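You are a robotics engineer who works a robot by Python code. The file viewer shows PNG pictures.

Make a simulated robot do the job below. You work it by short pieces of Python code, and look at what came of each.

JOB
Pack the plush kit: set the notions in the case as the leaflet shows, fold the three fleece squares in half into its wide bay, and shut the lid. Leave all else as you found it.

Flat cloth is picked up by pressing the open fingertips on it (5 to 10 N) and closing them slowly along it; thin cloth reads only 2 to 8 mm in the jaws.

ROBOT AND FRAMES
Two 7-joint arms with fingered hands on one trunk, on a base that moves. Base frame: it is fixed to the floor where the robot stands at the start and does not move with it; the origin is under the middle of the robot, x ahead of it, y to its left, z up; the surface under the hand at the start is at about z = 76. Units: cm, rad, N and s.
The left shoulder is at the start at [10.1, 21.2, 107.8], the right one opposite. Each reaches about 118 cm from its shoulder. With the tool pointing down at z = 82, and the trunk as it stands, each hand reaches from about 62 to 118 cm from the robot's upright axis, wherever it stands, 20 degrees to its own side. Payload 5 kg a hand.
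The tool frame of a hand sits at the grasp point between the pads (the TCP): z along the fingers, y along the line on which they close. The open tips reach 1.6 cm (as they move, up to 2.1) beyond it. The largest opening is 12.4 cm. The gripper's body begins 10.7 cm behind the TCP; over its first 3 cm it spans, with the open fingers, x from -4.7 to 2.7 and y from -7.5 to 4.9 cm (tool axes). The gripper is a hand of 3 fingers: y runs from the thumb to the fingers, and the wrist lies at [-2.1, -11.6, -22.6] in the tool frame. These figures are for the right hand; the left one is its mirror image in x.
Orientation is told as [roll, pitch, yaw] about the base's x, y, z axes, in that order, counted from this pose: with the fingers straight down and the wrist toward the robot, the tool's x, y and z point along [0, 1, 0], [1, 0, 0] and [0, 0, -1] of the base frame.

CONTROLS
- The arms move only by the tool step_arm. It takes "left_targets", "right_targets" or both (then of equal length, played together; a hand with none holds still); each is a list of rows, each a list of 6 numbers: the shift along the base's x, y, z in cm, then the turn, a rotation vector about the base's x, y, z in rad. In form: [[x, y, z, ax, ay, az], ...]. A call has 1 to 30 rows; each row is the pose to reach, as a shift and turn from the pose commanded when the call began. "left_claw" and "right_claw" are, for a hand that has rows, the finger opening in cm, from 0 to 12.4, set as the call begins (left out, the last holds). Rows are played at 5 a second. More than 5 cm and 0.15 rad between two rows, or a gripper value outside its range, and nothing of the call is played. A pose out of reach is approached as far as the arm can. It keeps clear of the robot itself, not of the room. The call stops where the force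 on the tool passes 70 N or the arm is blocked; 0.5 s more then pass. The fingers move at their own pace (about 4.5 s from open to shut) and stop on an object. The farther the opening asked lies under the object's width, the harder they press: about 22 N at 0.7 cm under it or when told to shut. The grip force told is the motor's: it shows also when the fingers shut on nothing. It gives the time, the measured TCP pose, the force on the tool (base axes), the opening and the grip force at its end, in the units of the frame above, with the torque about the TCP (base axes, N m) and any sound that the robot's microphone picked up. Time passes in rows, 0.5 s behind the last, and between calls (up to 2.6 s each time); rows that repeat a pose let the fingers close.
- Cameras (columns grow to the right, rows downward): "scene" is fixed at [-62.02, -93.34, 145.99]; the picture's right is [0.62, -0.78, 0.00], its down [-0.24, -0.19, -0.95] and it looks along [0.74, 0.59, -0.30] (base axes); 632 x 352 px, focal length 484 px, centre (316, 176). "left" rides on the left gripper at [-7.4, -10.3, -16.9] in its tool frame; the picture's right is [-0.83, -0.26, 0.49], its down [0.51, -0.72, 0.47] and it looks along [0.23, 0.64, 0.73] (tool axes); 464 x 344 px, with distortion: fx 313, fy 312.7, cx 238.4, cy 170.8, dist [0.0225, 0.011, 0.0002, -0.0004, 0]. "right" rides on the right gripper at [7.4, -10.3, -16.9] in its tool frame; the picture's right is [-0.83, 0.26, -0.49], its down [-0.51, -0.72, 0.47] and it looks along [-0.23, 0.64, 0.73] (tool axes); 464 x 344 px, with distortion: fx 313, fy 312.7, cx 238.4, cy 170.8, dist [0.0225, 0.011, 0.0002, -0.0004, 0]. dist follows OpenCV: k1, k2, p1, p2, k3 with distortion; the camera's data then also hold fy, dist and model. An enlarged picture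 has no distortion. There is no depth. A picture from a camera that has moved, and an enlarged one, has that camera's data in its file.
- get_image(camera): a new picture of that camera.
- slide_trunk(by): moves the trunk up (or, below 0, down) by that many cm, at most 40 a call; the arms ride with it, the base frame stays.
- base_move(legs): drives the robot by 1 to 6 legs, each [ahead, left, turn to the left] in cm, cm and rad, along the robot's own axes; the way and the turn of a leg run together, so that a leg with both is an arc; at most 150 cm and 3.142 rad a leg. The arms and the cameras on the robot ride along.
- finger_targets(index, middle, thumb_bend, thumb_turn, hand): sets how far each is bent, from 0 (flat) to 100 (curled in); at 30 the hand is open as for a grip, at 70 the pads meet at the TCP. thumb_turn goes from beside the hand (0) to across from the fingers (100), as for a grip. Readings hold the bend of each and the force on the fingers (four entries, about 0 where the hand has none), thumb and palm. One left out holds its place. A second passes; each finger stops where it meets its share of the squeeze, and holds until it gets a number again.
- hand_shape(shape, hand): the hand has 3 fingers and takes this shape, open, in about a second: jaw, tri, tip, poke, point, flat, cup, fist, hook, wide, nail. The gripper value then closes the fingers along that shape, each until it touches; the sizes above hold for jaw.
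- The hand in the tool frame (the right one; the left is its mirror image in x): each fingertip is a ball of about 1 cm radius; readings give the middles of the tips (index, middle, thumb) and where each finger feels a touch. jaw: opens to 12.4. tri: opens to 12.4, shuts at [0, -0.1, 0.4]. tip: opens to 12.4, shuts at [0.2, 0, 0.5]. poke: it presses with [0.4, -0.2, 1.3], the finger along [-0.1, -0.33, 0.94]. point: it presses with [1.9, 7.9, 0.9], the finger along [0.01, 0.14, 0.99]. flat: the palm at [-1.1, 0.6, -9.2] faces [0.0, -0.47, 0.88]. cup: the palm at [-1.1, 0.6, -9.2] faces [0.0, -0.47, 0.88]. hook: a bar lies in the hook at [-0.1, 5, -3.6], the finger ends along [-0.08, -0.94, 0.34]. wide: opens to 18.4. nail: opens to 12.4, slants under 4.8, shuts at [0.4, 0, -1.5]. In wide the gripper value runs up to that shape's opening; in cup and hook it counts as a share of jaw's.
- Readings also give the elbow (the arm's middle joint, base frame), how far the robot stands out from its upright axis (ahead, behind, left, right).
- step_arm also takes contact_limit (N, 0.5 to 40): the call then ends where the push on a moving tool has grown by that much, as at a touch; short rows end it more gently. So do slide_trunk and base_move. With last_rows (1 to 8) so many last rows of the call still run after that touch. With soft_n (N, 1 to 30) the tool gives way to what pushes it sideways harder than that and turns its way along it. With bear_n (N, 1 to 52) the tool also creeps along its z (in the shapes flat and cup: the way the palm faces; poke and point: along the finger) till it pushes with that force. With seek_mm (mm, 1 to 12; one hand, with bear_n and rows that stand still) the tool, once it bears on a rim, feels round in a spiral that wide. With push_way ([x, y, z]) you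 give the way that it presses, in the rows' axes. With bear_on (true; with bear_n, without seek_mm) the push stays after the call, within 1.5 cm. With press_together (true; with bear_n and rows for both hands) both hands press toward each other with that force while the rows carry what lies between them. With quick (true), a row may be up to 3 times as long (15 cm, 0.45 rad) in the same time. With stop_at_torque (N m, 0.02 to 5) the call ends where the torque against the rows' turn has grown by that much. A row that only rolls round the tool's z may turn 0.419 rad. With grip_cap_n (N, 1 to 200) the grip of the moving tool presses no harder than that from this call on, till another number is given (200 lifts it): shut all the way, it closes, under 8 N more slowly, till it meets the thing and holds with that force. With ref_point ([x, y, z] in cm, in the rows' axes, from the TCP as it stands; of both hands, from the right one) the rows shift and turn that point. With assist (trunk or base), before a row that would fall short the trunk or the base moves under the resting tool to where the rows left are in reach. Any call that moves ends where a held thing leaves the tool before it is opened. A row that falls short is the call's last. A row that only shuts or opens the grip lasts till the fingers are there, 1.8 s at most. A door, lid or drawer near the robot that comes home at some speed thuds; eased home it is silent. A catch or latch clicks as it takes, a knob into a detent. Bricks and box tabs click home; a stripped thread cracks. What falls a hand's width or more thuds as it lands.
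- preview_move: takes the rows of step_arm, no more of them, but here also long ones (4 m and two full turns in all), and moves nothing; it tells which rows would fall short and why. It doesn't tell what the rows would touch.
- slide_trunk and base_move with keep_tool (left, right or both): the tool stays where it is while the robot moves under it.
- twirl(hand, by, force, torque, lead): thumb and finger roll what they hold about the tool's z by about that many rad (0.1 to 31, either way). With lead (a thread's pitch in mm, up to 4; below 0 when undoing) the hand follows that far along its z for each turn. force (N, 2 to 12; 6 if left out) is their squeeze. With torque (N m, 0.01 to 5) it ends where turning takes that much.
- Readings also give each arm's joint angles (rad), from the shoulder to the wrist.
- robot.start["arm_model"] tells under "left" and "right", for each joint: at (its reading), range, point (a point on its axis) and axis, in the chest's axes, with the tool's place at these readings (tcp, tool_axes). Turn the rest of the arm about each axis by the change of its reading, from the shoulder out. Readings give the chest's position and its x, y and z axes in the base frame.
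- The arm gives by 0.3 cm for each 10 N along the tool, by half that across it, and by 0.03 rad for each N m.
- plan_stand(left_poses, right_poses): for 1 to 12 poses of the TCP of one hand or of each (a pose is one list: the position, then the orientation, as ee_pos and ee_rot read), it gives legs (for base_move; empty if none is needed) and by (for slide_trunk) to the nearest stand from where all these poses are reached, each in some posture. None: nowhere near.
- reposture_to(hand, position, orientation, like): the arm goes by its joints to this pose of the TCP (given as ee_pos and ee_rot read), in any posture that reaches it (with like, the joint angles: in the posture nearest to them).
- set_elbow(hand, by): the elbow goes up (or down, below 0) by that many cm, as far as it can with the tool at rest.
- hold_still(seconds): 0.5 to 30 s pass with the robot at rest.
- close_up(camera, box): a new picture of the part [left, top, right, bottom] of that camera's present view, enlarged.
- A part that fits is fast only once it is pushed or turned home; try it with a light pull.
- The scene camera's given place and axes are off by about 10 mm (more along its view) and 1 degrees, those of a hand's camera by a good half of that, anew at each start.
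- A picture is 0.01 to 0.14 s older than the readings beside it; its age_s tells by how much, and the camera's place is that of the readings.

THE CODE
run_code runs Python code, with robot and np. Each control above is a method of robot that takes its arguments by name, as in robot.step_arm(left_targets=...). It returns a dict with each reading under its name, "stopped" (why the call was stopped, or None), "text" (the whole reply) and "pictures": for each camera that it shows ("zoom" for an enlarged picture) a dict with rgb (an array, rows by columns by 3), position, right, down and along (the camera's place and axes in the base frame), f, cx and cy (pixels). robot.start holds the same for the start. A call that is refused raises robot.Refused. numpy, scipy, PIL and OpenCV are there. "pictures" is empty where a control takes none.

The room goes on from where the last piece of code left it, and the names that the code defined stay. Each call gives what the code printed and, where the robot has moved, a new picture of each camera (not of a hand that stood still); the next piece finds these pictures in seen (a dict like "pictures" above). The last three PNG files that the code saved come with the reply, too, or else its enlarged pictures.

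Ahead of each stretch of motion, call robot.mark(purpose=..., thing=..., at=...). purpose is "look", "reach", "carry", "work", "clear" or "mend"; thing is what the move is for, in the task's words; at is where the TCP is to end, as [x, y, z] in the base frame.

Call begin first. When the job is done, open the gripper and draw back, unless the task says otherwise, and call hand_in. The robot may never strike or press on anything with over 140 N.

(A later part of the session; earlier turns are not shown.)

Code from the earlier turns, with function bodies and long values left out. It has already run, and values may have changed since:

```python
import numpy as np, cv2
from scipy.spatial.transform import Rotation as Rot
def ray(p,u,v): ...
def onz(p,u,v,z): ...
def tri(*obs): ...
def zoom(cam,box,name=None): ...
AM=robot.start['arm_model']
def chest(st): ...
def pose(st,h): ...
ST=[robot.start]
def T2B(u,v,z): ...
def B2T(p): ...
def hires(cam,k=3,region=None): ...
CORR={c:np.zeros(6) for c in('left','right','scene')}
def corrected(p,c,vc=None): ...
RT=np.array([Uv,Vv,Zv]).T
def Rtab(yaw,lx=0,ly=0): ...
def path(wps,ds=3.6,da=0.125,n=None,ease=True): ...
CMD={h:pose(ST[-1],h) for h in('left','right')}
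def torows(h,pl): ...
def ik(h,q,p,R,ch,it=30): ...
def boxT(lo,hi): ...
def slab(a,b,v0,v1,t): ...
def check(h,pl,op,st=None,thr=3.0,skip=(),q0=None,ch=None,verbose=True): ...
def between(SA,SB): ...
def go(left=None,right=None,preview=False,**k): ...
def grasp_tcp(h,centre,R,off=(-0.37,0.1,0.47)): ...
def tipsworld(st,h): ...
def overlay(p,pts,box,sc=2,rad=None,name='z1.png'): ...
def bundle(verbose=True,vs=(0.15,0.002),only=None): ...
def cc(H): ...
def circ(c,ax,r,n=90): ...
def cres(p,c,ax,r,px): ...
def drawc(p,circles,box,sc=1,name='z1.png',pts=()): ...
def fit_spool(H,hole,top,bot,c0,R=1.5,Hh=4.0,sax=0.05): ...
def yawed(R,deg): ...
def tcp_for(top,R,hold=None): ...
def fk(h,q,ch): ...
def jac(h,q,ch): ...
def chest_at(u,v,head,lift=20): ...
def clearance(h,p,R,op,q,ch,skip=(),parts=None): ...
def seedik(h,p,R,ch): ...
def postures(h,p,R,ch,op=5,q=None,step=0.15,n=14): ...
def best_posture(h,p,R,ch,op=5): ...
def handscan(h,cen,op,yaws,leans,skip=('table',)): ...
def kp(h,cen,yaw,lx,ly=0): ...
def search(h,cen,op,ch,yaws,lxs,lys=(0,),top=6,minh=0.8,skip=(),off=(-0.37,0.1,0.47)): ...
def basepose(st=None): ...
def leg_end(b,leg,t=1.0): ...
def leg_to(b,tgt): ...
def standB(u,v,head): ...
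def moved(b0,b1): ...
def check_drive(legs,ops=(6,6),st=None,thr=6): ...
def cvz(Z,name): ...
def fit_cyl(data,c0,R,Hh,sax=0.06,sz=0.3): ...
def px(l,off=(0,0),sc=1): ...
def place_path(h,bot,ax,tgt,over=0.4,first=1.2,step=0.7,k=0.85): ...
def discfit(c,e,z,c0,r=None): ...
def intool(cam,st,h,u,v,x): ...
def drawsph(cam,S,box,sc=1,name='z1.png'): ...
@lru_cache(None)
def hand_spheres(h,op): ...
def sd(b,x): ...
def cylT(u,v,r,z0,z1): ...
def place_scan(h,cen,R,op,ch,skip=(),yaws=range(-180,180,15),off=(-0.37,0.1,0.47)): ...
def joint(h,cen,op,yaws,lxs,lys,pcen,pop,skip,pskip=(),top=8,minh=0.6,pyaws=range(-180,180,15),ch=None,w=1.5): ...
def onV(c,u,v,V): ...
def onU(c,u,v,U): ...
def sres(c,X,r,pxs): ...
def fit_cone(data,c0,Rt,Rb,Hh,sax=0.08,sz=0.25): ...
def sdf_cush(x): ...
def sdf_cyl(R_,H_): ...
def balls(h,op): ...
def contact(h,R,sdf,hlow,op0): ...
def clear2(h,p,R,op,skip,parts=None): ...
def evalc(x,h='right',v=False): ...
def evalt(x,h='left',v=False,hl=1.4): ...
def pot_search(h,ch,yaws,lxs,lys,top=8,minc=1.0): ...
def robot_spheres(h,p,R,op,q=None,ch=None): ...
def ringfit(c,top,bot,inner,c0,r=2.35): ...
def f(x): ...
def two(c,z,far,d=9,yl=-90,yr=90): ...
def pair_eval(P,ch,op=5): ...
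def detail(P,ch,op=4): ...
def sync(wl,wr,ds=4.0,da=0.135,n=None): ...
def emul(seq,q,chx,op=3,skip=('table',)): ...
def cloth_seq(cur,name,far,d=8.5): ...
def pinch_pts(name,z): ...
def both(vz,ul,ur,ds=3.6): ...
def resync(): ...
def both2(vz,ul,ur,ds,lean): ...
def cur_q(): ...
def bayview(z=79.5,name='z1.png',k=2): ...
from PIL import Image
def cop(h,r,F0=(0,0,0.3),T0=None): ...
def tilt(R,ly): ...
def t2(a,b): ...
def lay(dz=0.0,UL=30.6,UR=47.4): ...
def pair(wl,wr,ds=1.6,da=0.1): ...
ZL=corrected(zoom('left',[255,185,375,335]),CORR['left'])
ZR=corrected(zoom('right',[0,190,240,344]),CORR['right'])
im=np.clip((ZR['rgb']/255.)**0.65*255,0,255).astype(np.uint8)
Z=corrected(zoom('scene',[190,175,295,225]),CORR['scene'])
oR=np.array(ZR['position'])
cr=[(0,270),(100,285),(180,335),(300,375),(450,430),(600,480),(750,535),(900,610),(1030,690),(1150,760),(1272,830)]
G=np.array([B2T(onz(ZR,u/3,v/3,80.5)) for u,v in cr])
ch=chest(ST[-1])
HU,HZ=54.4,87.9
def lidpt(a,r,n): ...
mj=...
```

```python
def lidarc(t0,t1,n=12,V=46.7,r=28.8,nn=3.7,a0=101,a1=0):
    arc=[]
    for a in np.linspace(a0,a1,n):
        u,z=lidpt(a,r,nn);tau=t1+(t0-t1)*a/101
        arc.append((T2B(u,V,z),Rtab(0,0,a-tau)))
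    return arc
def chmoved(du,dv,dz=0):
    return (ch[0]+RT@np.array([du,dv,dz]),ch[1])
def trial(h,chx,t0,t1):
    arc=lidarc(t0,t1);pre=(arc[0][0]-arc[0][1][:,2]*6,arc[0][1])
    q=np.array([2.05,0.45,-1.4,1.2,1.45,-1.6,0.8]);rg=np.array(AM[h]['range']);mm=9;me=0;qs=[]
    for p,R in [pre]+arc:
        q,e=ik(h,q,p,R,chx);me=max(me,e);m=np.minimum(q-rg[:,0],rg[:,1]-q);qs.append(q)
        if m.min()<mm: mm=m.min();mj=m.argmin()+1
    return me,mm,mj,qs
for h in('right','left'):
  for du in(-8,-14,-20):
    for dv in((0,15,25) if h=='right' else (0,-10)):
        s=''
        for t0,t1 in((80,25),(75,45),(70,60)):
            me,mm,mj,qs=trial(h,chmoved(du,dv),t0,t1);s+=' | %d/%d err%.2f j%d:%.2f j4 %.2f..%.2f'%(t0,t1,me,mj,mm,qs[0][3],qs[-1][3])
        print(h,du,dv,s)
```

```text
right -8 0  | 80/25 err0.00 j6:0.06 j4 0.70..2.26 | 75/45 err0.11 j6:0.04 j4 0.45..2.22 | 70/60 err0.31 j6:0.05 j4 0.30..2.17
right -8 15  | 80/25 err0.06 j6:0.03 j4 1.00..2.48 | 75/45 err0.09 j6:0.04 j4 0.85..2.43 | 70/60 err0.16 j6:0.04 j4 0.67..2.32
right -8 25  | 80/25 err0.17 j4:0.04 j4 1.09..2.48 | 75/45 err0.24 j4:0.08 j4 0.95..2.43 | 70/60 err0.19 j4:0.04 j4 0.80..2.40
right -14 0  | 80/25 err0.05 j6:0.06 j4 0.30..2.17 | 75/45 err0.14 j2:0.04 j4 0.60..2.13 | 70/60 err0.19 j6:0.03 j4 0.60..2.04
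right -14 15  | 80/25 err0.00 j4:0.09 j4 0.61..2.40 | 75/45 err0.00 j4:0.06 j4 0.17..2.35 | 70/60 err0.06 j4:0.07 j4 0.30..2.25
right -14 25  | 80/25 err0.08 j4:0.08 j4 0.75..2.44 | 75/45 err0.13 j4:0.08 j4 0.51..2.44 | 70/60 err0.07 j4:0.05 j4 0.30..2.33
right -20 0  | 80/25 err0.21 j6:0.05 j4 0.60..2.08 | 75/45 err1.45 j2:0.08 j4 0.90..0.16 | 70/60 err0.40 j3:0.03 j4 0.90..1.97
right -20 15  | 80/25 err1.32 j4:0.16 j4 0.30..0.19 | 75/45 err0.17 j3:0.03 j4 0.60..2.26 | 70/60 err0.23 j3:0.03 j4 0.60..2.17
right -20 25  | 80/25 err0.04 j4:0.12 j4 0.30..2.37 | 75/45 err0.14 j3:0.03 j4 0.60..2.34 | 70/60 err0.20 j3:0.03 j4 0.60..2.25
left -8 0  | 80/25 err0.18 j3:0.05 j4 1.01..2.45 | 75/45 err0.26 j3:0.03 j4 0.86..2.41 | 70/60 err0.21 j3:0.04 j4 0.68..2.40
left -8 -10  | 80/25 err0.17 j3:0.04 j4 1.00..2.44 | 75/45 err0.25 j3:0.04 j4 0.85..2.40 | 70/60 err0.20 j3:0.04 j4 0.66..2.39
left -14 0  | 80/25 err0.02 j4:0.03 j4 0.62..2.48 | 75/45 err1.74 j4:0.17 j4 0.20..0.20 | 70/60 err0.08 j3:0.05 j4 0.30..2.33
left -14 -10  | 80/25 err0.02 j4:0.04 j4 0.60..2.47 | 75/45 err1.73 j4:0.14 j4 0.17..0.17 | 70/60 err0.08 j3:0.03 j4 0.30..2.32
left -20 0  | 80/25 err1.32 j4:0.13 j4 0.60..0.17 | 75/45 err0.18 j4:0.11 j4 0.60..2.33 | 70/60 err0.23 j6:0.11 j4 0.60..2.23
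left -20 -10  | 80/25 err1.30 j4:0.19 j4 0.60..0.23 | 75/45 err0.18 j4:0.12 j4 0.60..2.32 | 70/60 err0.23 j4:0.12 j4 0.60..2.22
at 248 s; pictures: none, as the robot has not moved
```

```python
TAU=60
u,z=lidpt(101,28.8,3.7);Rg=Rtab(0,0,101-TAU);pg=T2B(u,46.7,z)
pre=pg-Rg[:,2]*9.5+np.array([0,0,1.5])
print('pre',B2T(pre))
wr=[CMD['right'],(T2B(45.5,41.5,106),Rtab(76,0,-6)),(T2B(48.5,43,119),Rtab(45,0,3)),(T2B(58,45.5,126.5),Rtab(14,0,24)),(pre,Rg)]
wl=[CMD['left'],(T2B(29.5,53,97.5),Rtab(-88)),(T2B(27.5,64,100.5),Rtab(-82)),(T2B(25.5,72,102.5),Rtab(-75)),(T2B(24,76,103),Rtab(-70))]
pl,pr=pair(wl,wr,ds=4.0,da=0.13)
print(len(pr))
check('right',pr,3.0,thr=7,skip=('table','floor'));check('left',pl,2.6,thr=7,skip=('table','floor'))
q=emul([('reach',(pl,pr))],cur_q(),ch,op=3);print(q)
go(left=pl,right=pr,preview=True)
for t1 in(60,30,10):
    seq=pr[1::2]+[pr[-1],(pg,Rg)]+lidarc(TAU,t1,n=12)[1:]
    print(t1,len(seq),end=' ');go(right=seq,preview=True)
```

```text
pre [ 69.76  46.7  124.13]
17
right 17 rows ikerr 0.033 {'lid': (4.4, 'tip', 13), 'handle': (5.3, 'tip', 14)} q [ 2.16 -0.27 -0.72  0.18  0.82 -1.91  0.47] elbowT [ 34.67  27.37 138.21]
left 17 rows ikerr 0.000 {} q [ 1.59  1.81 -1.3   2.2   2.14 -1.05 -1.06] elbowT [-20.25  99.25 131.74]
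reach:  l err0.00 j4:0.22 (8.8, 'wallF', 'tip') elb[-20.  99. 132.] | r err0.03 j6:0.10 (4.4, 'lid', 'tip') elb[ 35.  27. 138.] | (8.8, 'body', 'fing', 0)
{'left': array([ 1.59,  1.81, -1.3 ,  2.2 ,  2.14, -1.05, -1.06]), 'right': array([ 2.16, -0.27, -0.72,  0.18,  0.82, -1.91,  0.47])}
['right hand would fall short: row 17 (row 17: the arm is stretched; short by 1.4 cm and 0.035 rad; no clear posture reaches the last pose from here; it does with the base 10.0 cm ahead and 0.0 to the left; it does with the tool turned by [0.192, -0.419, -0.244] rad about the base axes; with assist the robot looks for a place from which the rows are in reach)']
60 21 ['right hand would fall short: row 9, 17, 18, 19, 20, 21 (row 9: the arm is stretched; short by 1.4 cm and 0.035 rad; another posture of the arm reaches the last pose; with assist the robot looks for a place from which the rows are in reach)']
30 21 ['right hand would fall short: row 9, 18, 19, 20, 21 (row 9: the arm is stretched; short by 1.4 cm and 0.035 rad; another posture of the arm reaches the last pose; with assist the robot looks for a place from which the rows are in reach)']
10 21 ['right hand would fall short: row 9, 17, 18, 19, 20, 21 (row 9: the arm is stretched; short by 1.4 cm and 0.035 rad; another posture of the arm reaches the last pose; with assist the robot looks for a place from which the rows are in reach)']
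at 248 s; pictures: scene
```

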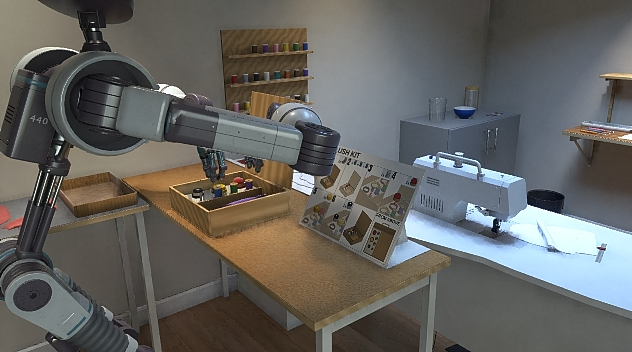

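```python
pre=T2B(66.3,46.7,121.6);Rpre=Rtab(0,0,37)
wl=[CMD['left'],(T2B(33,45,106),Rtab(-76,0,0)),(T2B(42,46.5,118.5),Rtab(-45,0,4)),(T2B(57,46.7,125),Rtab(-12,0,20)),(pre,Rpre)]
wr=[CMD['right'],(T2B(45,32,97.5),Rtab(87,0,-7)),(T2B(40,18,99.5),Rtab(76,0,-3)),(T2B(34,7,100.5),Rtab(62)),(T2B(31,3,101),Rtab(55))]
pl,pr=pair(wl,wr,ds=4.0,da=0.13)
print(len(pr))
check('left',pl,2.6,thr=7,skip=('table','floor'));check('right',pr,2.0,thr=7,skip=('table','floor'))
q=emul([('reach',(pl,pr))],cur_q(),ch,op=3);print(q)
go(left=pl,right=pr,preview=True)
seq=pl[1::2]+[pl[-1],(pg-Rg[:,2]*3,Rg),(pg,Rg)]+lidarc(TAU,TAU,n=12)[1:]
print(len(seq),end=' ');go(left=seq,preview=True)
qq=q['left'];rg=np.array(AM['left']['range'])
for a,(p,R) in zip(np.linspace(101,0,12),lidarc(TAU,TAU,n=12)):
    chx=ch if a>60 else chmoved(-26,-1)
    qq,e=ik('left',qq,p,R,chx);print(round(a),round(e,3),qq.round(2),np.minimum(qq-rg[:,0],rg[:,1]-qq).min().round(2),B2T(fk('left',qq,chx)[2][3]).round(0))
```

```text
16
left 16 rows ikerr 0.000 {'lid': (2.6, 'tip', 13), 'handle': (2.6, 'tip', 14)} q [ 2.14  0.4  -1.43  1.02  1.59 -1.82  0.59] elbowT [ 33.12  69.69 135.53]
right 16 rows ikerr 0.000 {'lid': (6.4, 'tip', 0)} q [ 1.66  1.64 -1.38  2.42  1.59 -0.83 -0.17] elbowT [ -6.04 -37.84 128.34]
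reach:  l err0.00 j6:0.19 (2.5, 'lid', 'tip') elb[ 33.  70. 136.] | r err0.00 j4:0.10 (6.4, 'lid', 'tip') elb[ -6. -38. 128.] | (7.0, 'fing', 'fing', 2)
{'left': array([ 2.14,  0.4 , -1.43,  1.02,  1.59, -1.82,  0.59]), 'right': array([ 1.66,  1.64, -1.38,  2.42,  1.59, -0.83, -0.17])}
['every row is in reach']
22 ['left hand would fall short: row 17, 18, 19, 20, 21, 22 (row 17: joint 4 at its end (1 is at the shoulder); short by 2.5 cm and 0.087 rad; another posture of the arm reaches the last pose; with assist the robot looks for a place from which the rows are in reach)']
101 0.0 [ 2.07  0.45 -1.44  1.13  1.61 -1.81  0.65] 0.2 [ 33.  72. 132.]
92 0.0 [ 2.08  0.59 -1.42  1.46  1.56 -1.72  0.82] 0.29 [ 29.  78. 132.]
83 0.0 [ 2.09  0.72 -1.41  1.74  1.48 -1.64  0.96] 0.36 [ 26.  83. 132.]
73 0.0 [ 2.09  0.82 -1.4   1.99  1.37 -1.58  1.1 ] 0.42 [ 22.  87. 132.]
64 0.0 [ 2.08  0.91 -1.41  2.21  1.22 -1.54  1.24] 0.3 [ 19.  89. 131.]
55 0.0 [ 2.    0.73 -1.44  1.74  1.   -1.29  1.01] 0.72 [ -1.  83. 129.]
46 0.0 [ 1.95  0.83 -1.48  1.96  0.77 -1.24  1.19] 0.55 [ -4.  86. 127.]
37 0.0 [ 1.87  0.9  -1.51  2.13  0.48 -1.23  1.36] 0.39 [ -6.  88. 124.]
28 0.0 [ 1.75  0.94 -1.56  2.23  0.14 -1.25  1.51] 0.28 [ -9.  89. 121.]
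18 0.0 [ 1.61  0.96 -1.62  2.27 -0.22 -1.27  1.65] 0.24 [-11.  90. 117.]
9 0.0 [ 1.48  0.95 -1.68  2.23 -0.58 -1.31  1.78] 0.28 [-12.  89. 113.]
0 0.0 [ 1.36  0.91 -1.73  2.13 -0.9  -1.37  1.92] 0.39 [-13.  88. 109.]
at 248 s; pictures: scene
```

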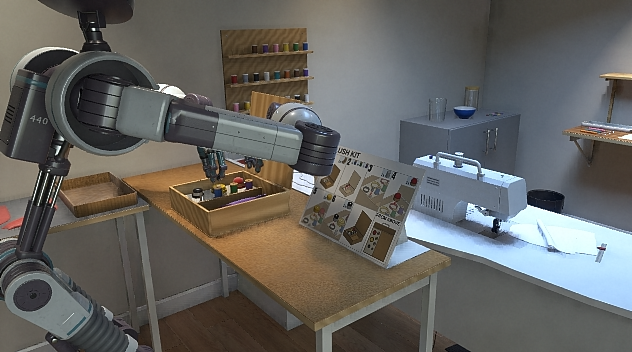

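```python
pre=T2B(66.3,46.7,122.2);Rpre=Rtab(0,0,36)
wl=[CMD['left'],(T2B(33,45,106),Rtab(-76,0,0)),(T2B(42,46.5,119),Rtab(-45,0,4)),(T2B(57,46.7,126),Rtab(-12,0,19)),(pre,Rpre)]
wr=[CMD['right'],(T2B(45,32,97.5),Rtab(87,0,-7)),(T2B(41,18,99),Rtab(78,0,-3)),(T2B(37,6,99.5),Rtab(66)),(T2B(35,1,99.5),Rtab(60))]
pl,pr=pair(wl,wr,ds=4.0,da=0.13)
q=emul([('reach',(pl,pr))],cur_q(),ch,op=3);print(q)
go(left=pl,right=pr,preview=True)
robot.mark(purpose='reach',thing='handle of the lid',at=[float(x) for x in pg])
r=go(left=pl,right=pr)
HL=cc(hires('left',3))
Image.fromarray(HL['rgb']).save('z2.png')
print(B2T(HL['position']))
```

```text
reach:  l err0.00 j6:0.19 (3.2, 'handle', 'tip') elb[ 33.  70. 136.] | r err0.00 j4:0.23 (6.4, 'lid', 'tip') elb[ -3. -38. 127.] | (7.0, 'fing', 'fing', 2)
{'left': array([ 2.15,  0.4 , -1.42,  1.04,  1.59, -1.82,  0.6 ]), 'right': array([ 1.64,  1.58, -1.38,  2.28,  1.71, -0.85, -0.39])}
['every row is in reach']
left T [ 66.37  46.63 122.15] err [ 0.07 -0.07 -0.05] rot err [0.09 0.1  0.11]
right T [35.02  1.1  99.55] err [0.02 0.1  0.05] rot err [-0.15  0.09  0.28]
t 252.3 stopped: None
left pos [74.89, 31.16, 122.15] rot [0.002, 0.63, -0.215] F [-0.2, 0.0, -0.4] T [0.0, -0.02, 0.0] open 2.56 grip 0.0 ff [0.0, 0.0, 0.1, 0.0, 0.0, 0.0]
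   q [2.149, 0.396, -1.426, 1.03, 1.587, -1.817, 0.597] elbow [47.29, 60.99, 135.89] tips [[-0.88, 2.22, 0.51], [1.68, 2.33, 0.49], [-0.02, -2.39, 0.5]] bend [61.0, 62.0, 62.0, 100.0]
right pos [34.43, -6.51, 99.55] rot [0.0, 0.003, 0.834] F [-0.3, 0.0, 0.1] T [0.01, -0.07, -0.03] open 2.04 grip 0.1 ff [0.0, 0.0, 0.0, 0.1, 0.0, 0.0]
   q [1.616, 1.573, -1.351, 2.278, 1.709, -0.852, -0.391] elbow [-11.2, -36.01, 127.39] tips [[0.94, 1.98, 0.55], [-1.5, 1.98, 0.55], [0.03, -2.08, 0.28]] bend [63.0, 63.0, 63.0, 100.0]
["left joints allow a turn about the tool's z of: [1.396, -1.222]", "right joints allow a turn about the tool's z of: [0.873, -3.142]"]
[ 68.34  39.23 141.92]
at 252 s; pictures: scene, right, left, z2.png
```

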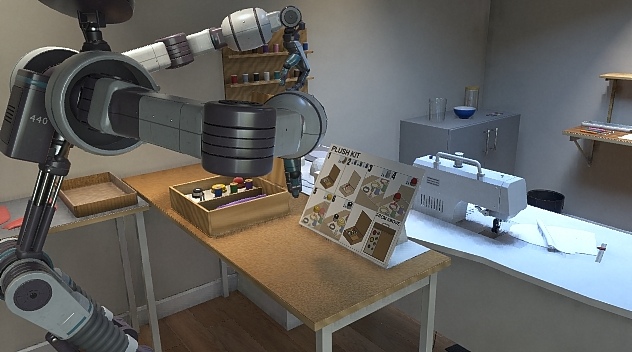

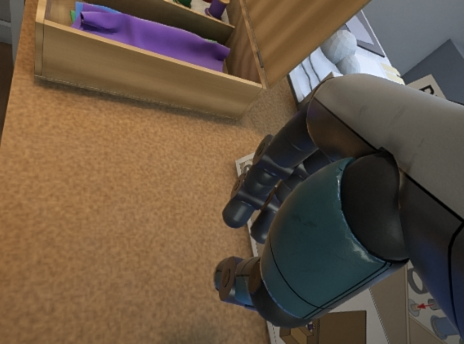

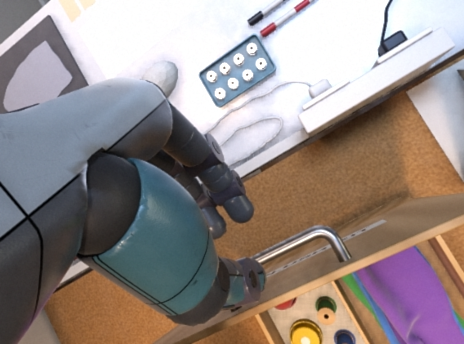

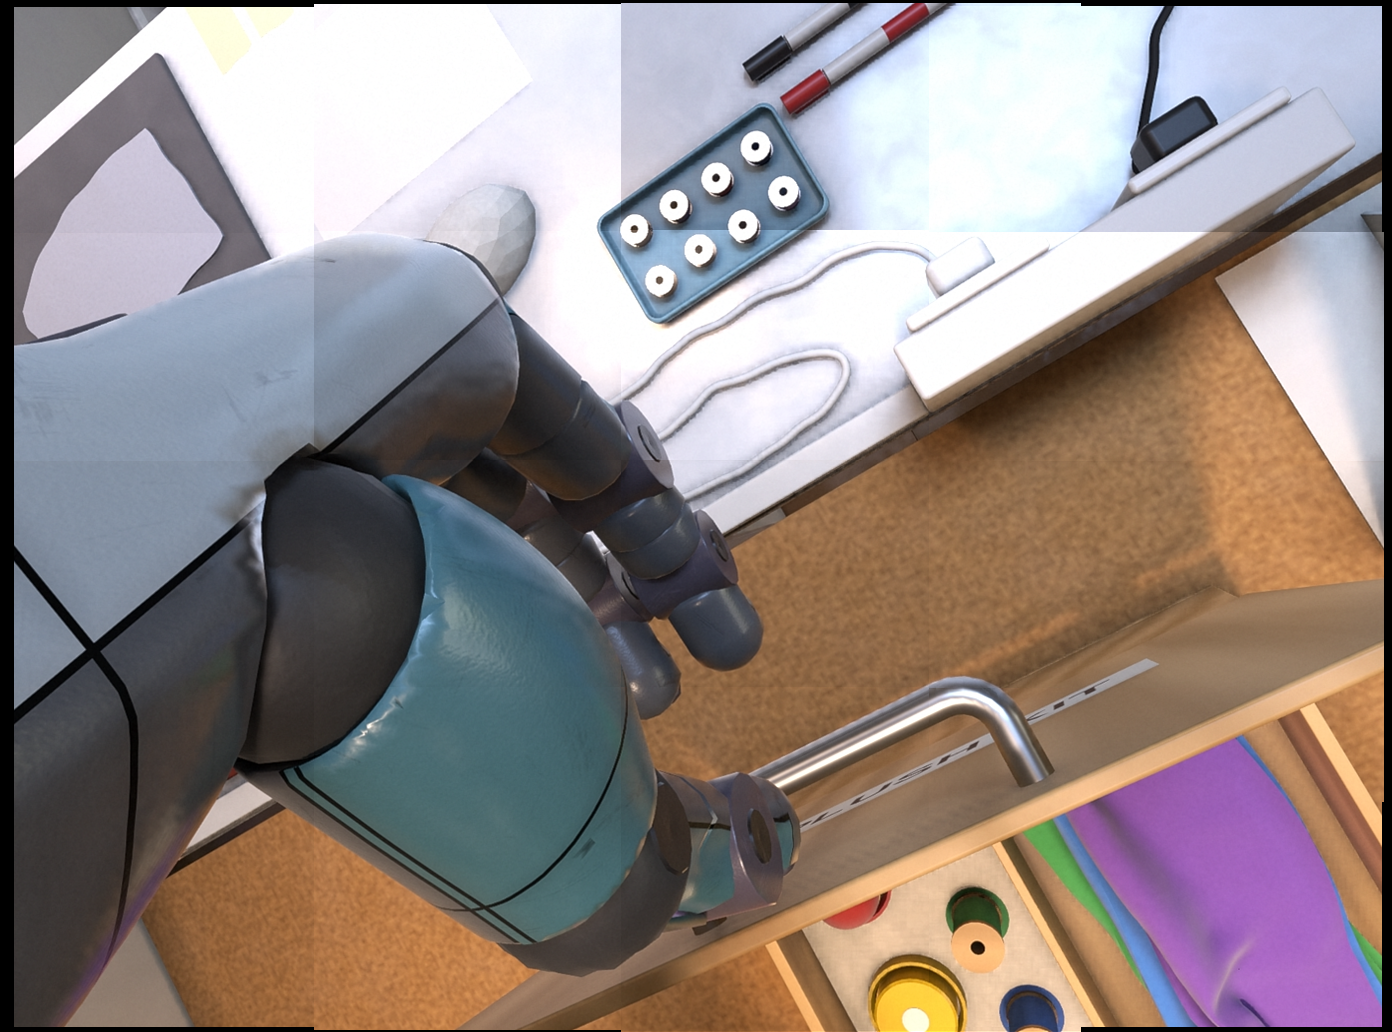

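```python
ZR=corrected(zoom('right',[20,0,290,130]),CORR['right'])
im=np.clip((ZR['rgb']/255.)**0.75*255,0,255).astype(np.uint8)
Image.fromarray(im).resize((im.shape[1]*3,im.shape[0]*3),Image.LANCZOS).save('z1.png')
ZL=corrected(zoom('left',[215,200,400,338]),CORR['left'])
Image.fromarray(ZL['rgb']).resize((ZL['rgb'].shape[1]*3,ZL['rgb'].shape[0]*3),Image.LANCZOS).save('z2.png')
Z=corrected(zoom('scene',[225,45,335,115]),CORR['scene'])
Image.fromarray(Z['rgb']).resize((Z['rgb'].shape[1]*2,Z['rgb'].shape[0]*2),Image.LANCZOS).save('z3.png')
```

```text
at 252 s; pictures: z1.png, z2.png, z3.png
```

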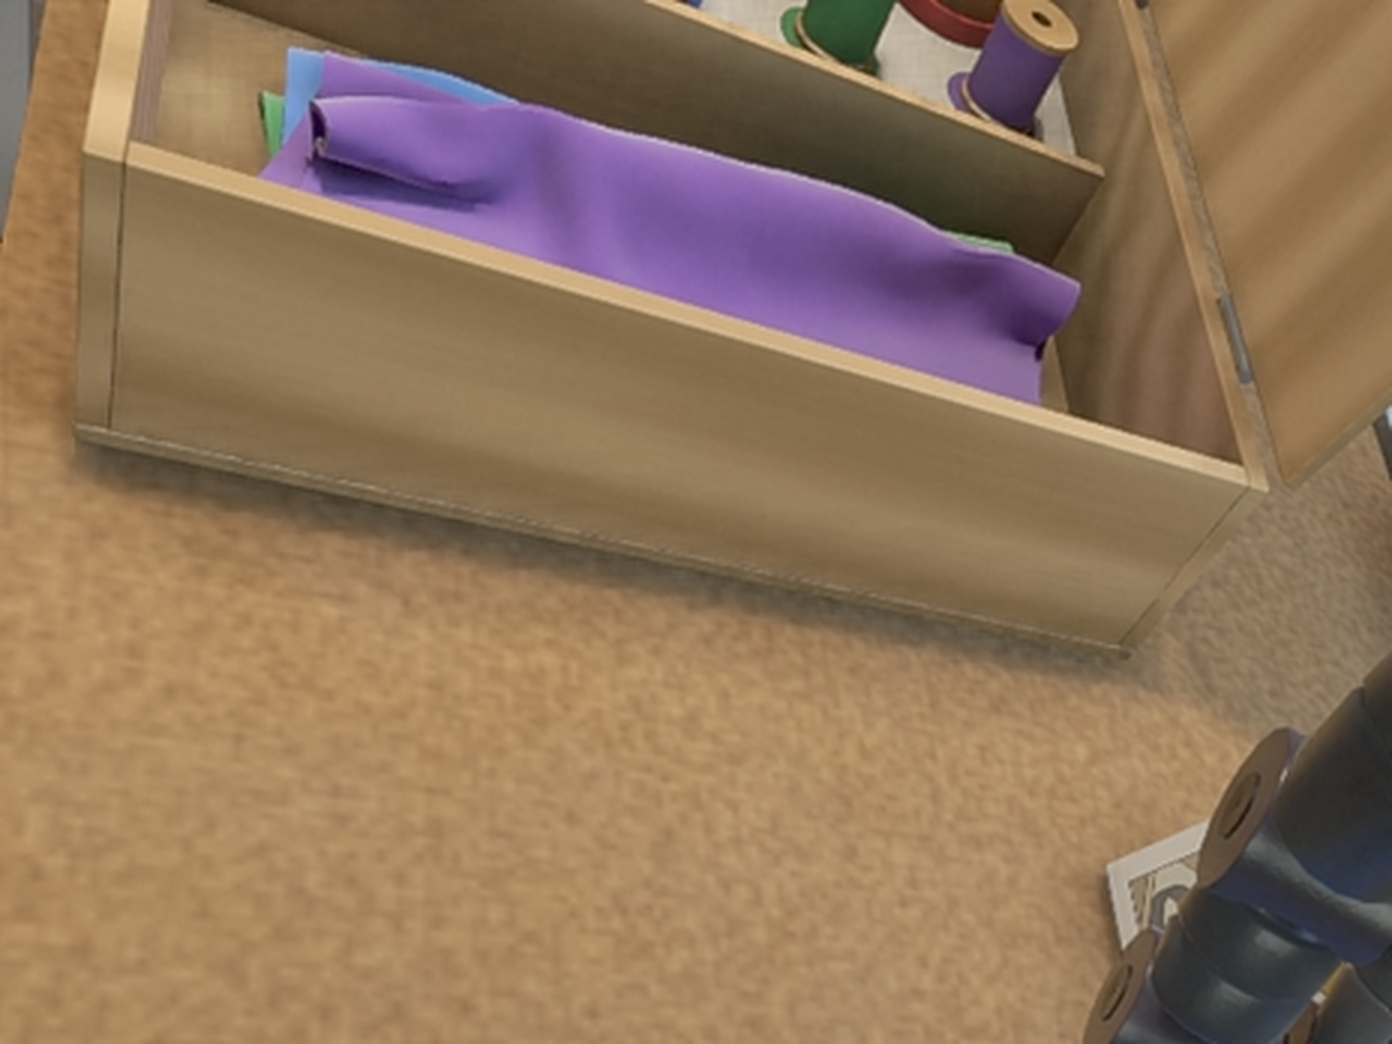

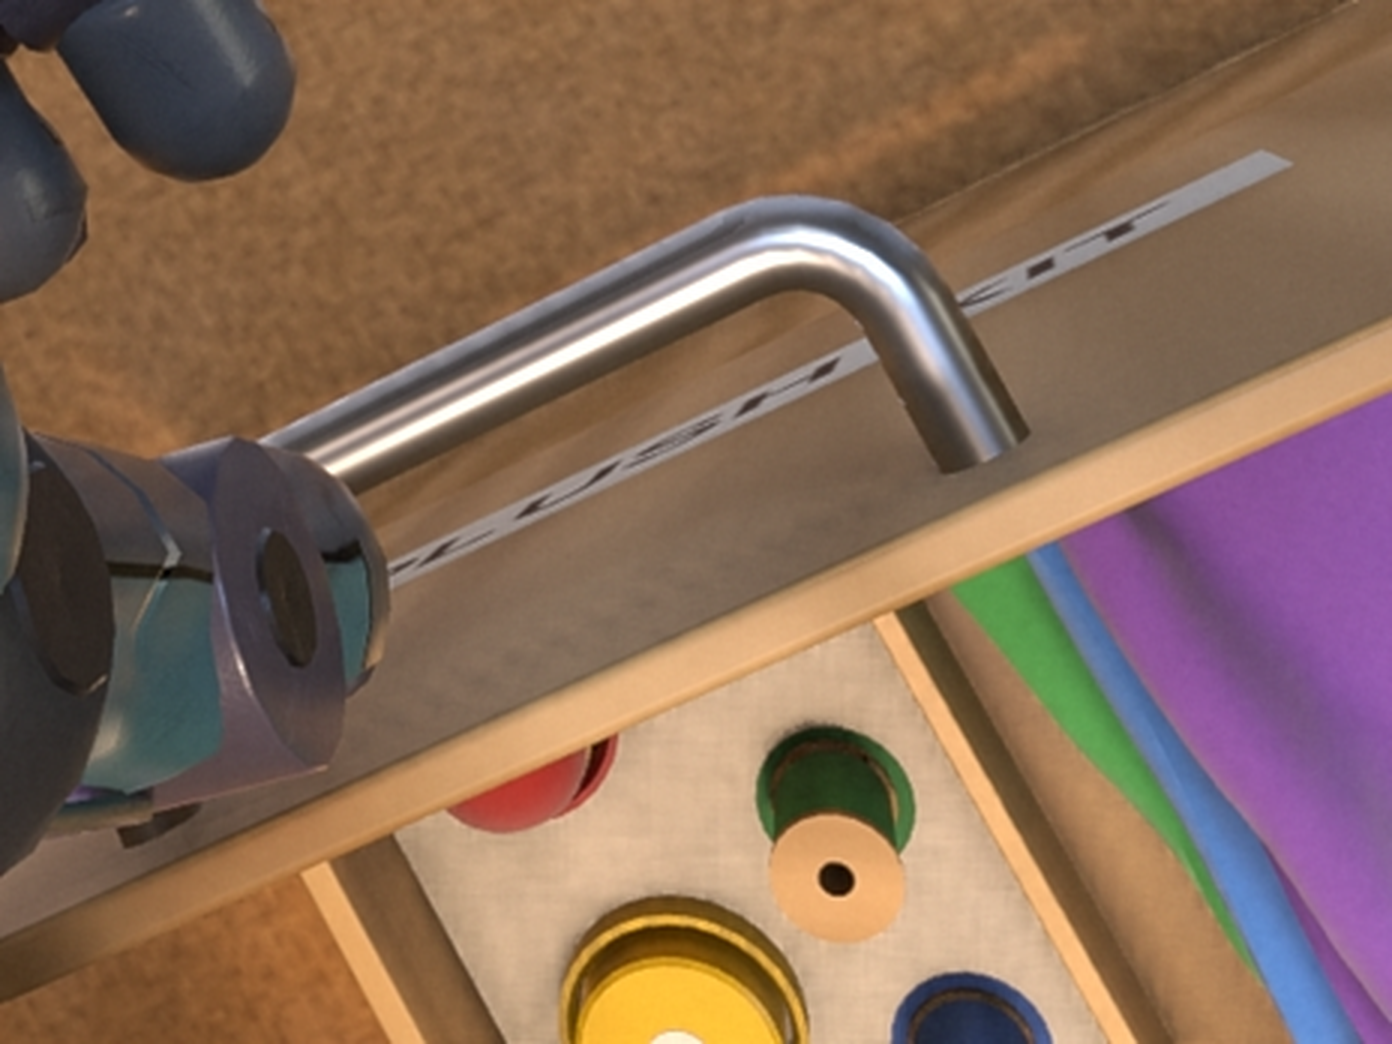

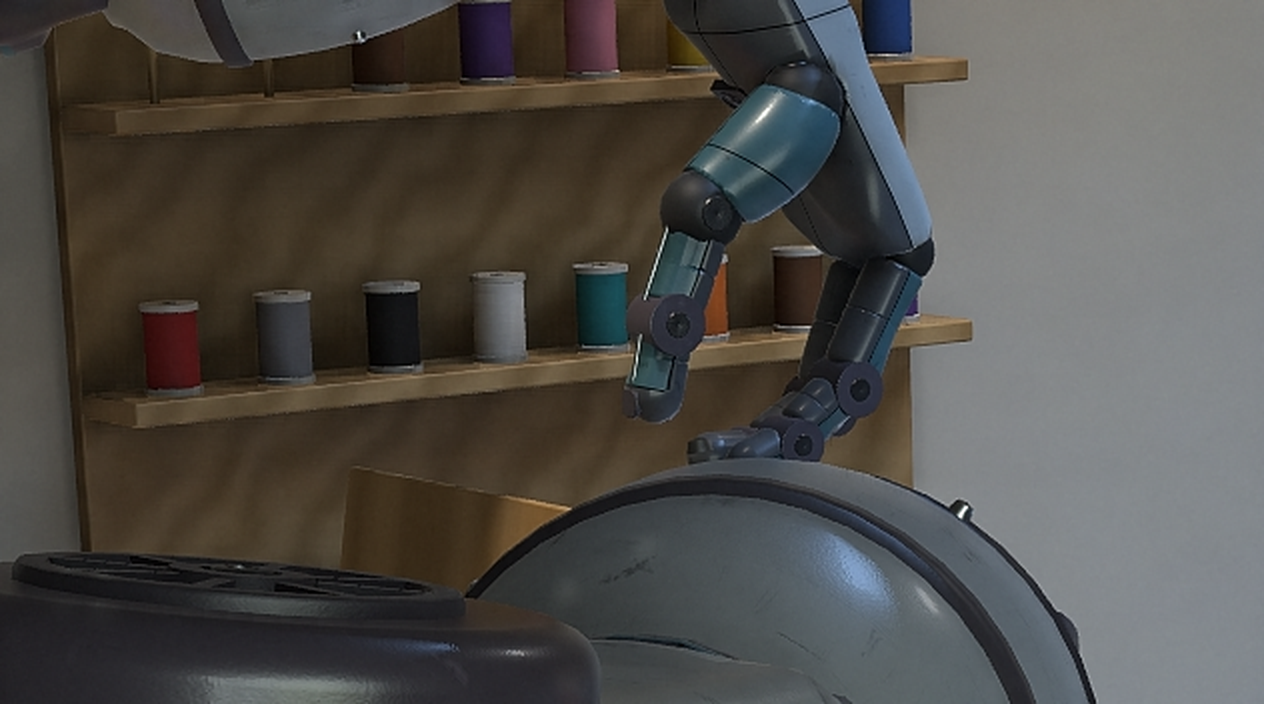

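```python
Zh=corrected(zoom('scene',[190,175,295,225]),CORR['scene'])
print('hinge near end',t2((Zh,1115/2,196/2),(ZR,1246/3,378/3)),'far end',t2((Zh,1049/2,167/2),(ZR,1225/3,299/3)))
print('lid corner inner bottom',t2((Zh,1212/2,227/2),(ZR,1288/3,487/3)))
print('rim back right',t2((Zh,1200/2,246/2),(ZR,1267/3,490/3)),'rim front right',t2((Zh,217/2,502/2),(ZR,83/3,155/3)))
def planeline(c,a,b):
    o,d1=ray(c,*a);_,d2=ray(c,*b);n=np.cross(d1,d2);return o,n/np.linalg.norm(n)
def meet(P,c,u,v):
    o,d=ray(c,u,v);return B2T(o+d*((P[0]-o)@P[1])/(d@P[1]))
Pin=planeline(ZL,(1392/3,392/3),(0,1003/3));Pout=planeline(ZL,(1392/3,320/3),(0,940/3))
print('top inner edge',meet(Pin,Z,353/2,467/2),meet(Pin,Z,565/2,511/2))
for z in(119.3,119.6): print('edge at z',z,[B2T(onz(ZL,u/3,v/3,z)) for u,v in((1392,392),(0,1003),(1392,320),(0,940))])
print('outer bottom edge',[B2T(onz(ZL,u/3,v/3,87.6)) for u,v in((1355,3),(900,218))])
```

```text
hinge near end (array([54.73, 35.27, 87.16]), array([0.03, 0.03])) far end (array([54.99, 39.2 , 87.05]), array([0.02, 0.02]))
lid corner inner bottom (array([54.77, 30.24, 87.46]), array([0.03, 0.03]))
rim back right (array([54.53, 30.61, 86.8 ]), array([0.06, 0.06])) rim front right (array([22.19, 30.59, 87.31]), array([0.06, 0.06]))
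top inner edge [ 60.8   62.64 119.  ] [ 60.31  46.96 118.92]
edge at z 119.3 [array([ 60.18,  37.97, 119.3 ]), array([ 60.62,  52.84, 119.3 ]), array([ 60.74,  37.65, 119.3 ]), array([ 61.19,  52.49, 119.3 ])]
edge at z 119.6 [array([ 60.29,  37.98, 119.6 ]), array([ 60.72,  52.66, 119.6 ]), array([ 60.84,  37.67, 119.6 ]), array([ 61.28,  52.32, 119.6 ])]
outer bottom edge [array([56.26, 32.67, 87.6 ]), array([56.65, 43.12, 87.6 ])]
at 252 s; pictures: 1257_zoom.png
```

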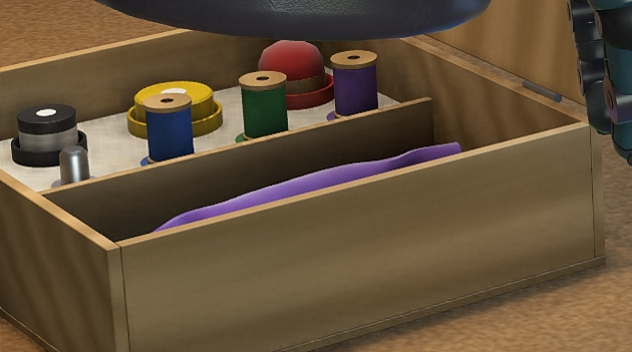

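```python
CY=-1.7  # case yaw on the table
Rc_=Rot.from_euler('z',np.radians(CY)).as_matrix()
HG=np.array([54.8,47.0,87.5])
def lidax(a):
    a=np.radians(a);return Rc_@np.array([-np.cos(a),0,np.sin(a)]),Rc_@np.array([np.sin(a),0,np.cos(a)]),Rc_@np.array([0,1,0])
A0=100.0
rv,nv,av=lidax(A0)
def lidco(X): d=np.array(X)-HG;return np.array([d@rv,d@nv,d@av]).round(2)
Po=(RT@(HG+0.6*nv),RT@nv)
print('top outer',lidco(B2T(onz(ZL,700/3,632/3,118.9))),'top inner',lidco(B2T(onz(ZL,700/3,700/3,119.0))))
pr_=meet(Po,ZL,985/3,451/3);pl_=meet(Po,ZL,160/3,825/3)
print('posts',pr_,pl_,lidco(pr_),lidco(pl_))
for rr_ in(lidco(pr_)[0]-0.7,lidco(pr_)[0],lidco(pr_)[0]+0.7):
    Pr=(RT@(HG+rr_*rv),RT@rv)
    print(rr_,'bar edges',[lidco(meet(Pr,ZL,u/3,v/3)) for u,v in((500,327),(540,410),(300,424),(360,492))],'post edges',[lidco(meet(Pr,ZL,u/3,v/3)) for u,v in((945,472),(1029,434),(868,335),(950,292))])
```

```text
top outer [31.97  0.51 -2.26] top inner [31.98 -0.05 -1.96]
posts [ 60.34  41.55 116.36] [ 60.66  51.69 116.47] [29.41  0.6  -5.28] [29.52  0.6   4.86]
28.71 bar edges [array([28.71,  3.85, -1.09]), array([28.71,  2.85, -1.07]), array([28.71,  3.86,  1.58]), array([28.71,  2.89,  1.27])] post edges [array([28.71,  0.48, -4.75]), array([28.71,  0.48, -5.72]), array([28.71,  2.08, -4.72]), array([28.71,  2.12, -5.71])]
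29.41 bar edges [array([29.41,  3.86, -1.25]), array([29.41,  2.88, -1.23]), array([29.41,  3.87,  1.35]), array([29.41,  2.92,  1.05])] post edges [array([29.41,  0.57, -4.81]), array([29.41,  0.57, -5.76]), array([29.41,  2.13, -4.79]), array([29.41,  2.17, -5.75])]
30.11 bar edges [array([30.11,  3.87, -1.41]), array([30.11,  2.91, -1.4 ]), array([30.11,  3.88,  1.12]), array([30.11,  2.95,  0.83])] post edges [array([30.11,  0.67, -4.88]), array([30.11,  0.67, -5.8 ]), array([30.11,  2.18, -4.85]), array([30.11,  2.22, -5.8 ])]
at 252 s; pictures: none, as the robot has not moved
```

```python
BR,BN,BA=29.4,3.38,-0.4
def lidpose(a,tau,off=(0,0,0)):
    "TCP pose with the bar at tool coordinates off"
    rv,nv,av=lidax(a);R=Rtab(CY,0,a-tau);B=RT@(HG+BR*rv+BN*nv+BA*av)
    return (B-R@np.array(off,float),R)
def lidclear(p,R,op,a=A0):
    rv,nv,av=lidax(a);out=[]
    for c,rad,nm in robot_spheres('left',p,R,op):
        d=c@RT-HG;x=np.array([d@rv,d@nv,d@av])
        dl=np.linalg.norm(np.maximum(np.abs(x-np.array([16,0.3,0]))-np.array([16,0.3,16.8]),0))-rad
        db=np.hypot(x[0]-BR,x[1]-BN)-0.48-rad if abs(x[2])<5 else 9
        out.append((dl,db,nm))
    return min((round(o[0],2),o[2]) for o in out),min((round(o[1],2),o[2]) for o in out)
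ch=chest(ST[-1])
for tau in(45,50,55,60):
    g=lidpose(A0,tau,(0,-0.25,0.15));g3=lidpose(A0,tau,(0,-0.25,3.15));g15=lidpose(A0,tau,(0,-0.25,1.2))
    print(tau,B2T(g[0]),'open',lidclear(*g,2.0),lidclear(*g15,2.0),lidclear(*g3,2.0),'shut',lidclear(*lidpose(A0,tau,(0,0,0.15)),1.0))
    pl=path([CMD['left'],g3,g],ds=2)
    check('left',pl,2.0,thr=-5);go(left=pl,preview=True)
```

```text
45 [ 63.48  46.34 115.75] open ((np.float64(0.37), 'tip'), (np.float64(0.38), 'tip')) ((np.float64(1.11), 'tip'), (np.float64(0.58), 'tip')) ((np.float64(2.56), 'tip'), (np.float64(1.92), 'tip')) shut ((np.float64(0.54), 'tip'), (np.float64(-0.06), 'tip'))
left 6 rows ikerr 0.000 {} q [ 2.1   0.3  -1.57  0.83  1.78 -1.95  0.49] elbowT [ 34.85  65.43 133.46]
['every row is in reach']
50 [ 63.49  46.34 115.77] open ((np.float64(0.27), 'tip'), (np.float64(0.38), 'tip')) ((np.float64(0.94), 'tip'), (np.float64(0.58), 'tip')) ((np.float64(2.29), 'tip'), (np.float64(1.92), 'tip')) shut ((np.float64(0.46), 'tip'), (np.float64(-0.06), 'tip'))
left 5 rows ikerr 0.000 {} q [ 2.06  0.35 -1.45  0.95  1.67 -1.93  0.55] elbowT [ 34.28  67.77 132.04]
['every row is in reach']
55 [ 63.5   46.34 115.8 ] open ((np.float64(0.18), 'tip'), (np.float64(0.38), 'tip')) ((np.float64(0.78), 'tip'), (np.float64(0.58), 'tip')) ((np.float64(2.01), 'tip'), (np.float64(1.92), 'tip')) shut ((np.float64(0.38), 'tip'), (np.float64(-0.06), 'tip'))
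left 5 rows ikerr 0.000 {} q [ 2.07  0.4  -1.44  1.05  1.64 -1.86  0.59] elbowT [ 33.46  69.93 132.19]
['every row is in reach']
60 [ 63.51  46.34 115.82] open ((np.float64(0.04), 'tip'), (np.float64(0.38), 'tip')) ((np.float64(0.6), 'tip'), (np.float64(0.58), 'tip')) ((np.float64(1.72), 'tip'), (np.float64(1.92), 'tip')) shut ((np.float64(0.26), 'tip'), (np.float64(-0.06), 'tip'))
left 5 rows ikerr 0.000 {} q [ 2.07  0.45 -1.44  1.15  1.61 -1.8   0.63] elbowT [ 32.62  71.92 132.29]
['every row is in reach']
at 252 s; pictures: scene
```

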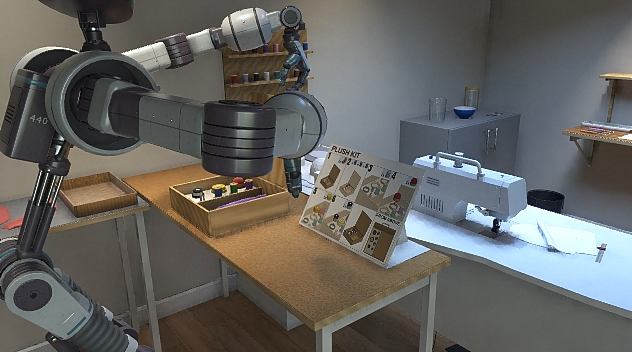

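```python
TAU=52
g=lidpose(A0,TAU,(0,-0.25,0.05));g3=lidpose(A0,TAU,(0,-0.25,3.0))
pl=path([CMD['left'],g3,g],ds=1.2,da=0.08)
print([lidclear(p,R,2.3) for p,R in pl])
r=go(left=pl,left_claw=2.1,contact_limit=4)
ZL=corrected(zoom('left',[170,150,370,300]),CORR['left'])
Image.fromarray(ZL['rgb']).resize((ZL['rgb'].shape[1]*3,ZL['rgb'].shape[0]*3),Image.LANCZOS).save('z2.png')
Z=corrected(zoom('scene',[255,70,315,110]),CORR['scene'])
Image.fromarray(Z['rgb']).resize((Z['rgb'].shape[1]*2,Z['rgb'].shape[0]*2),Image.LANCZOS).save('z3.png')
```

```text
[((np.float64(4.07), 'tip'), (np.float64(4.48), 'tip')), ((np.float64(3.38), 'tip'), (np.float64(3.67), 'tip')), ((np.float64(2.75), 'tip'), (np.float64(2.91), 'tip')), ((np.float64(2.24), 'tip'), (np.float64(2.27), 'tip')), ((np.float64(1.82), 'tip'), (np.float64(1.56), 'tip')), ((np.float64(1.22), 'tip'), (np.float64(0.73), 'tip')), ((np.float64(0.46), 'tip'), (np.float64(0.43), 'tip')), ((np.float64(0.05), 'tip'), (np.float64(0.54), 'tip'))]
left T [ 63.5   46.29 115.63] err [ 0.07 -0.05 -0.08] rot err [-0.27 -0.09  0.  ]
t 256.3 stopped: None
left pos [72.01, 31.45, 115.63] rot [-0.007, 0.836, -0.253] F [0.6, -0.3, -0.5] T [0.01, 0.03, 0.03] open 2.24 grip 0.1 ff [0.0, 0.1, 0.0, 0.1, 0.7, 0.1]
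   q [2.089, 0.377, -1.513, 0.99, 1.709, -1.868, 0.562] elbow [47.81, 59.91, 133.22] tips [[-0.84, 2.07, 0.53], [1.58, 2.03, 0.38], [-0.01, -2.14, 0.36]] bend [63.0, 63.0, 63.0, 100.0]
["left joints allow a turn about the tool's z of: [1.222, -1.047]"]
at 256 s; pictures: scene, left, z2.png, z3.png
```

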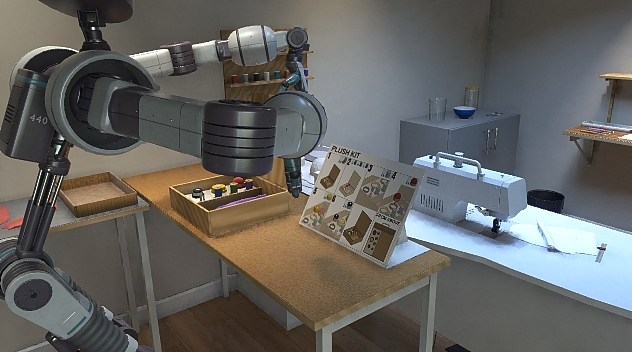

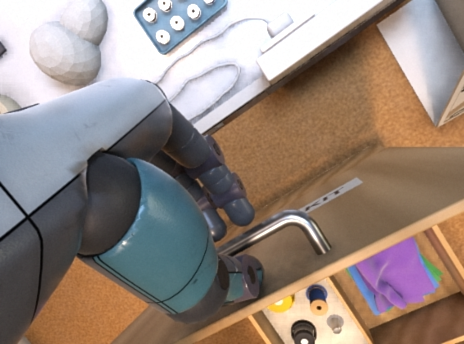

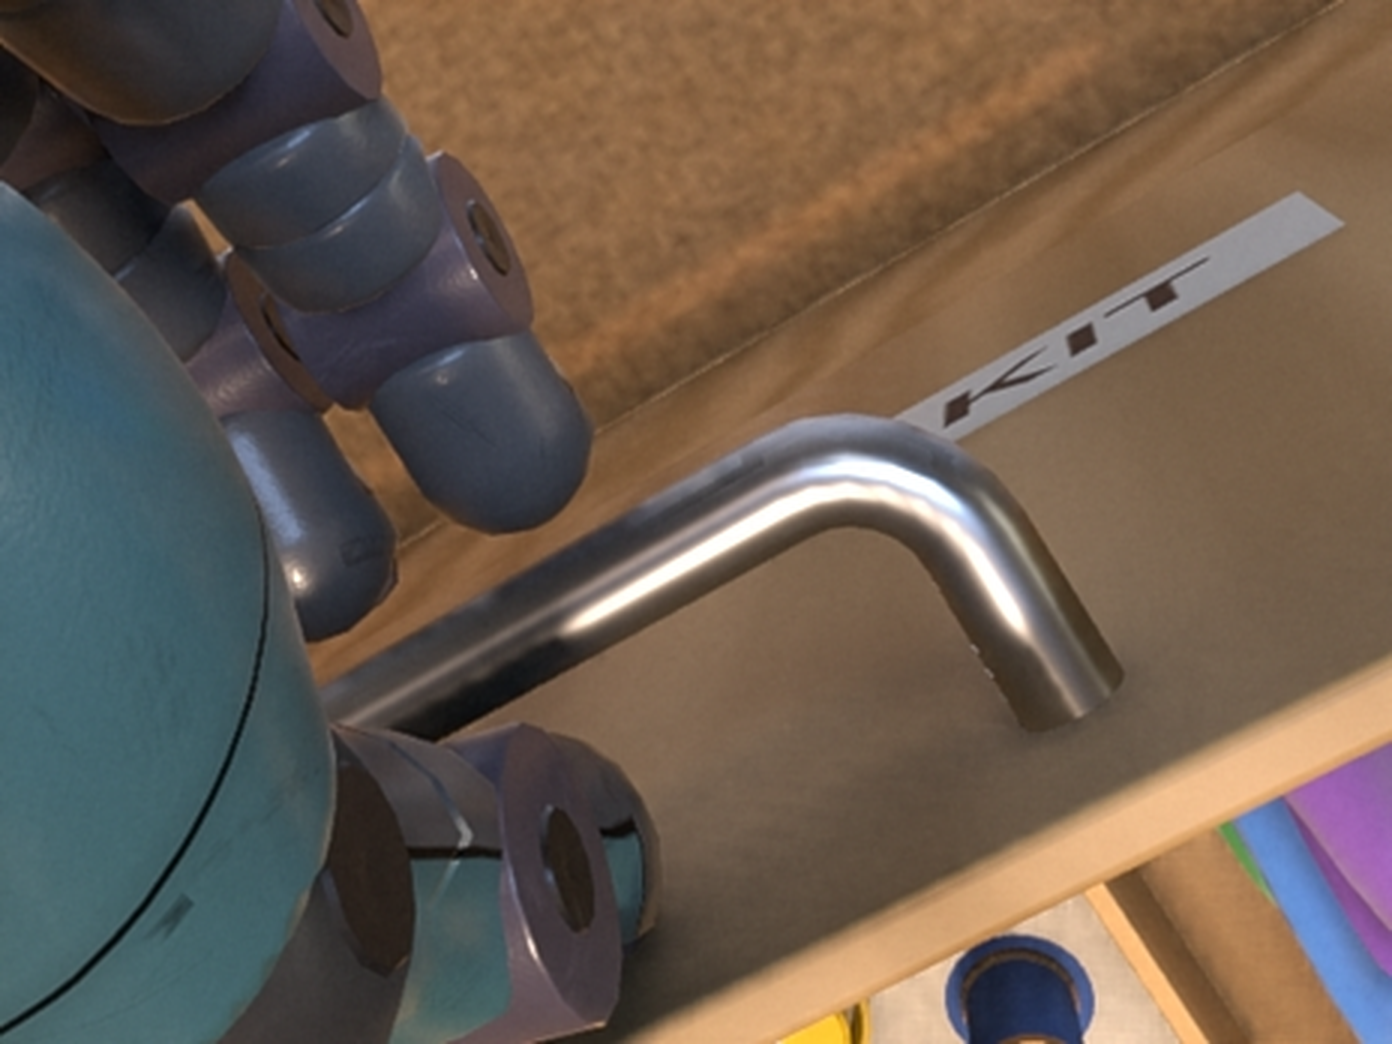

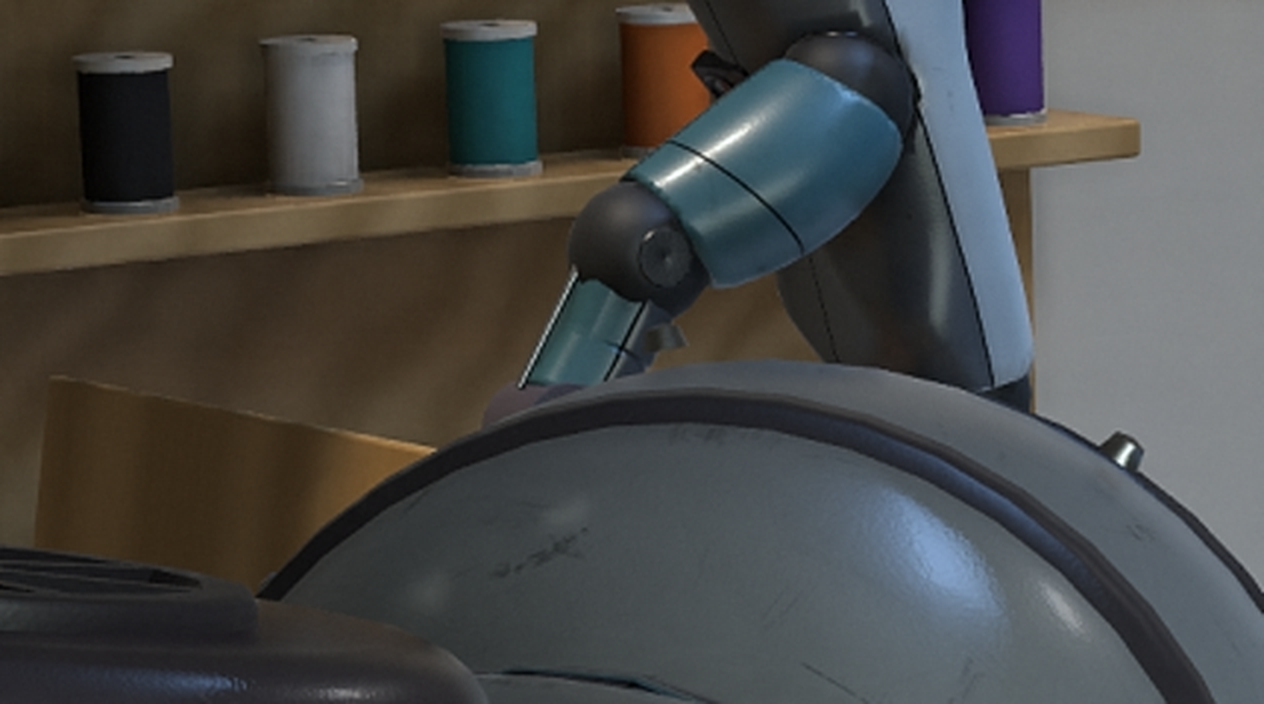

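```python
p,R=pose(ST[-1],'left');rv,nv,av=lidax(A0)
Pr=(RT@(HG+BR*rv),RT@rv)
for u,v in((600,527),(645,612),(1024,730),(1122,672)):
    X=meet(Pr,ZL,u/3,v/3);print(lidco(X),(R.T@(RT@X-p)).round(2))
print('post on lid plane',lidco(meet(Po,ZL,1073/3,701/3)))
print('stereo post',lidco(B2T(tri((ZL,1073/3,701/3),(HL,1035,776))[0])))
```

```text
[29.4   3.84 -2.3 ] [-1.85  0.01 -0.23]
[29.4   2.97 -2.25] [-1.8  -0.68  0.31]
[29.4   0.46 -4.69] [-4.24 -2.65  1.85]
[29.4   0.52 -5.7 ] [-5.25 -2.6   1.82]
post on lid plane [29.76  0.6  -5.24]
stereo post [30.43  0.79 -5.34]
at 256 s; pictures: none, as the robot has not moved
```

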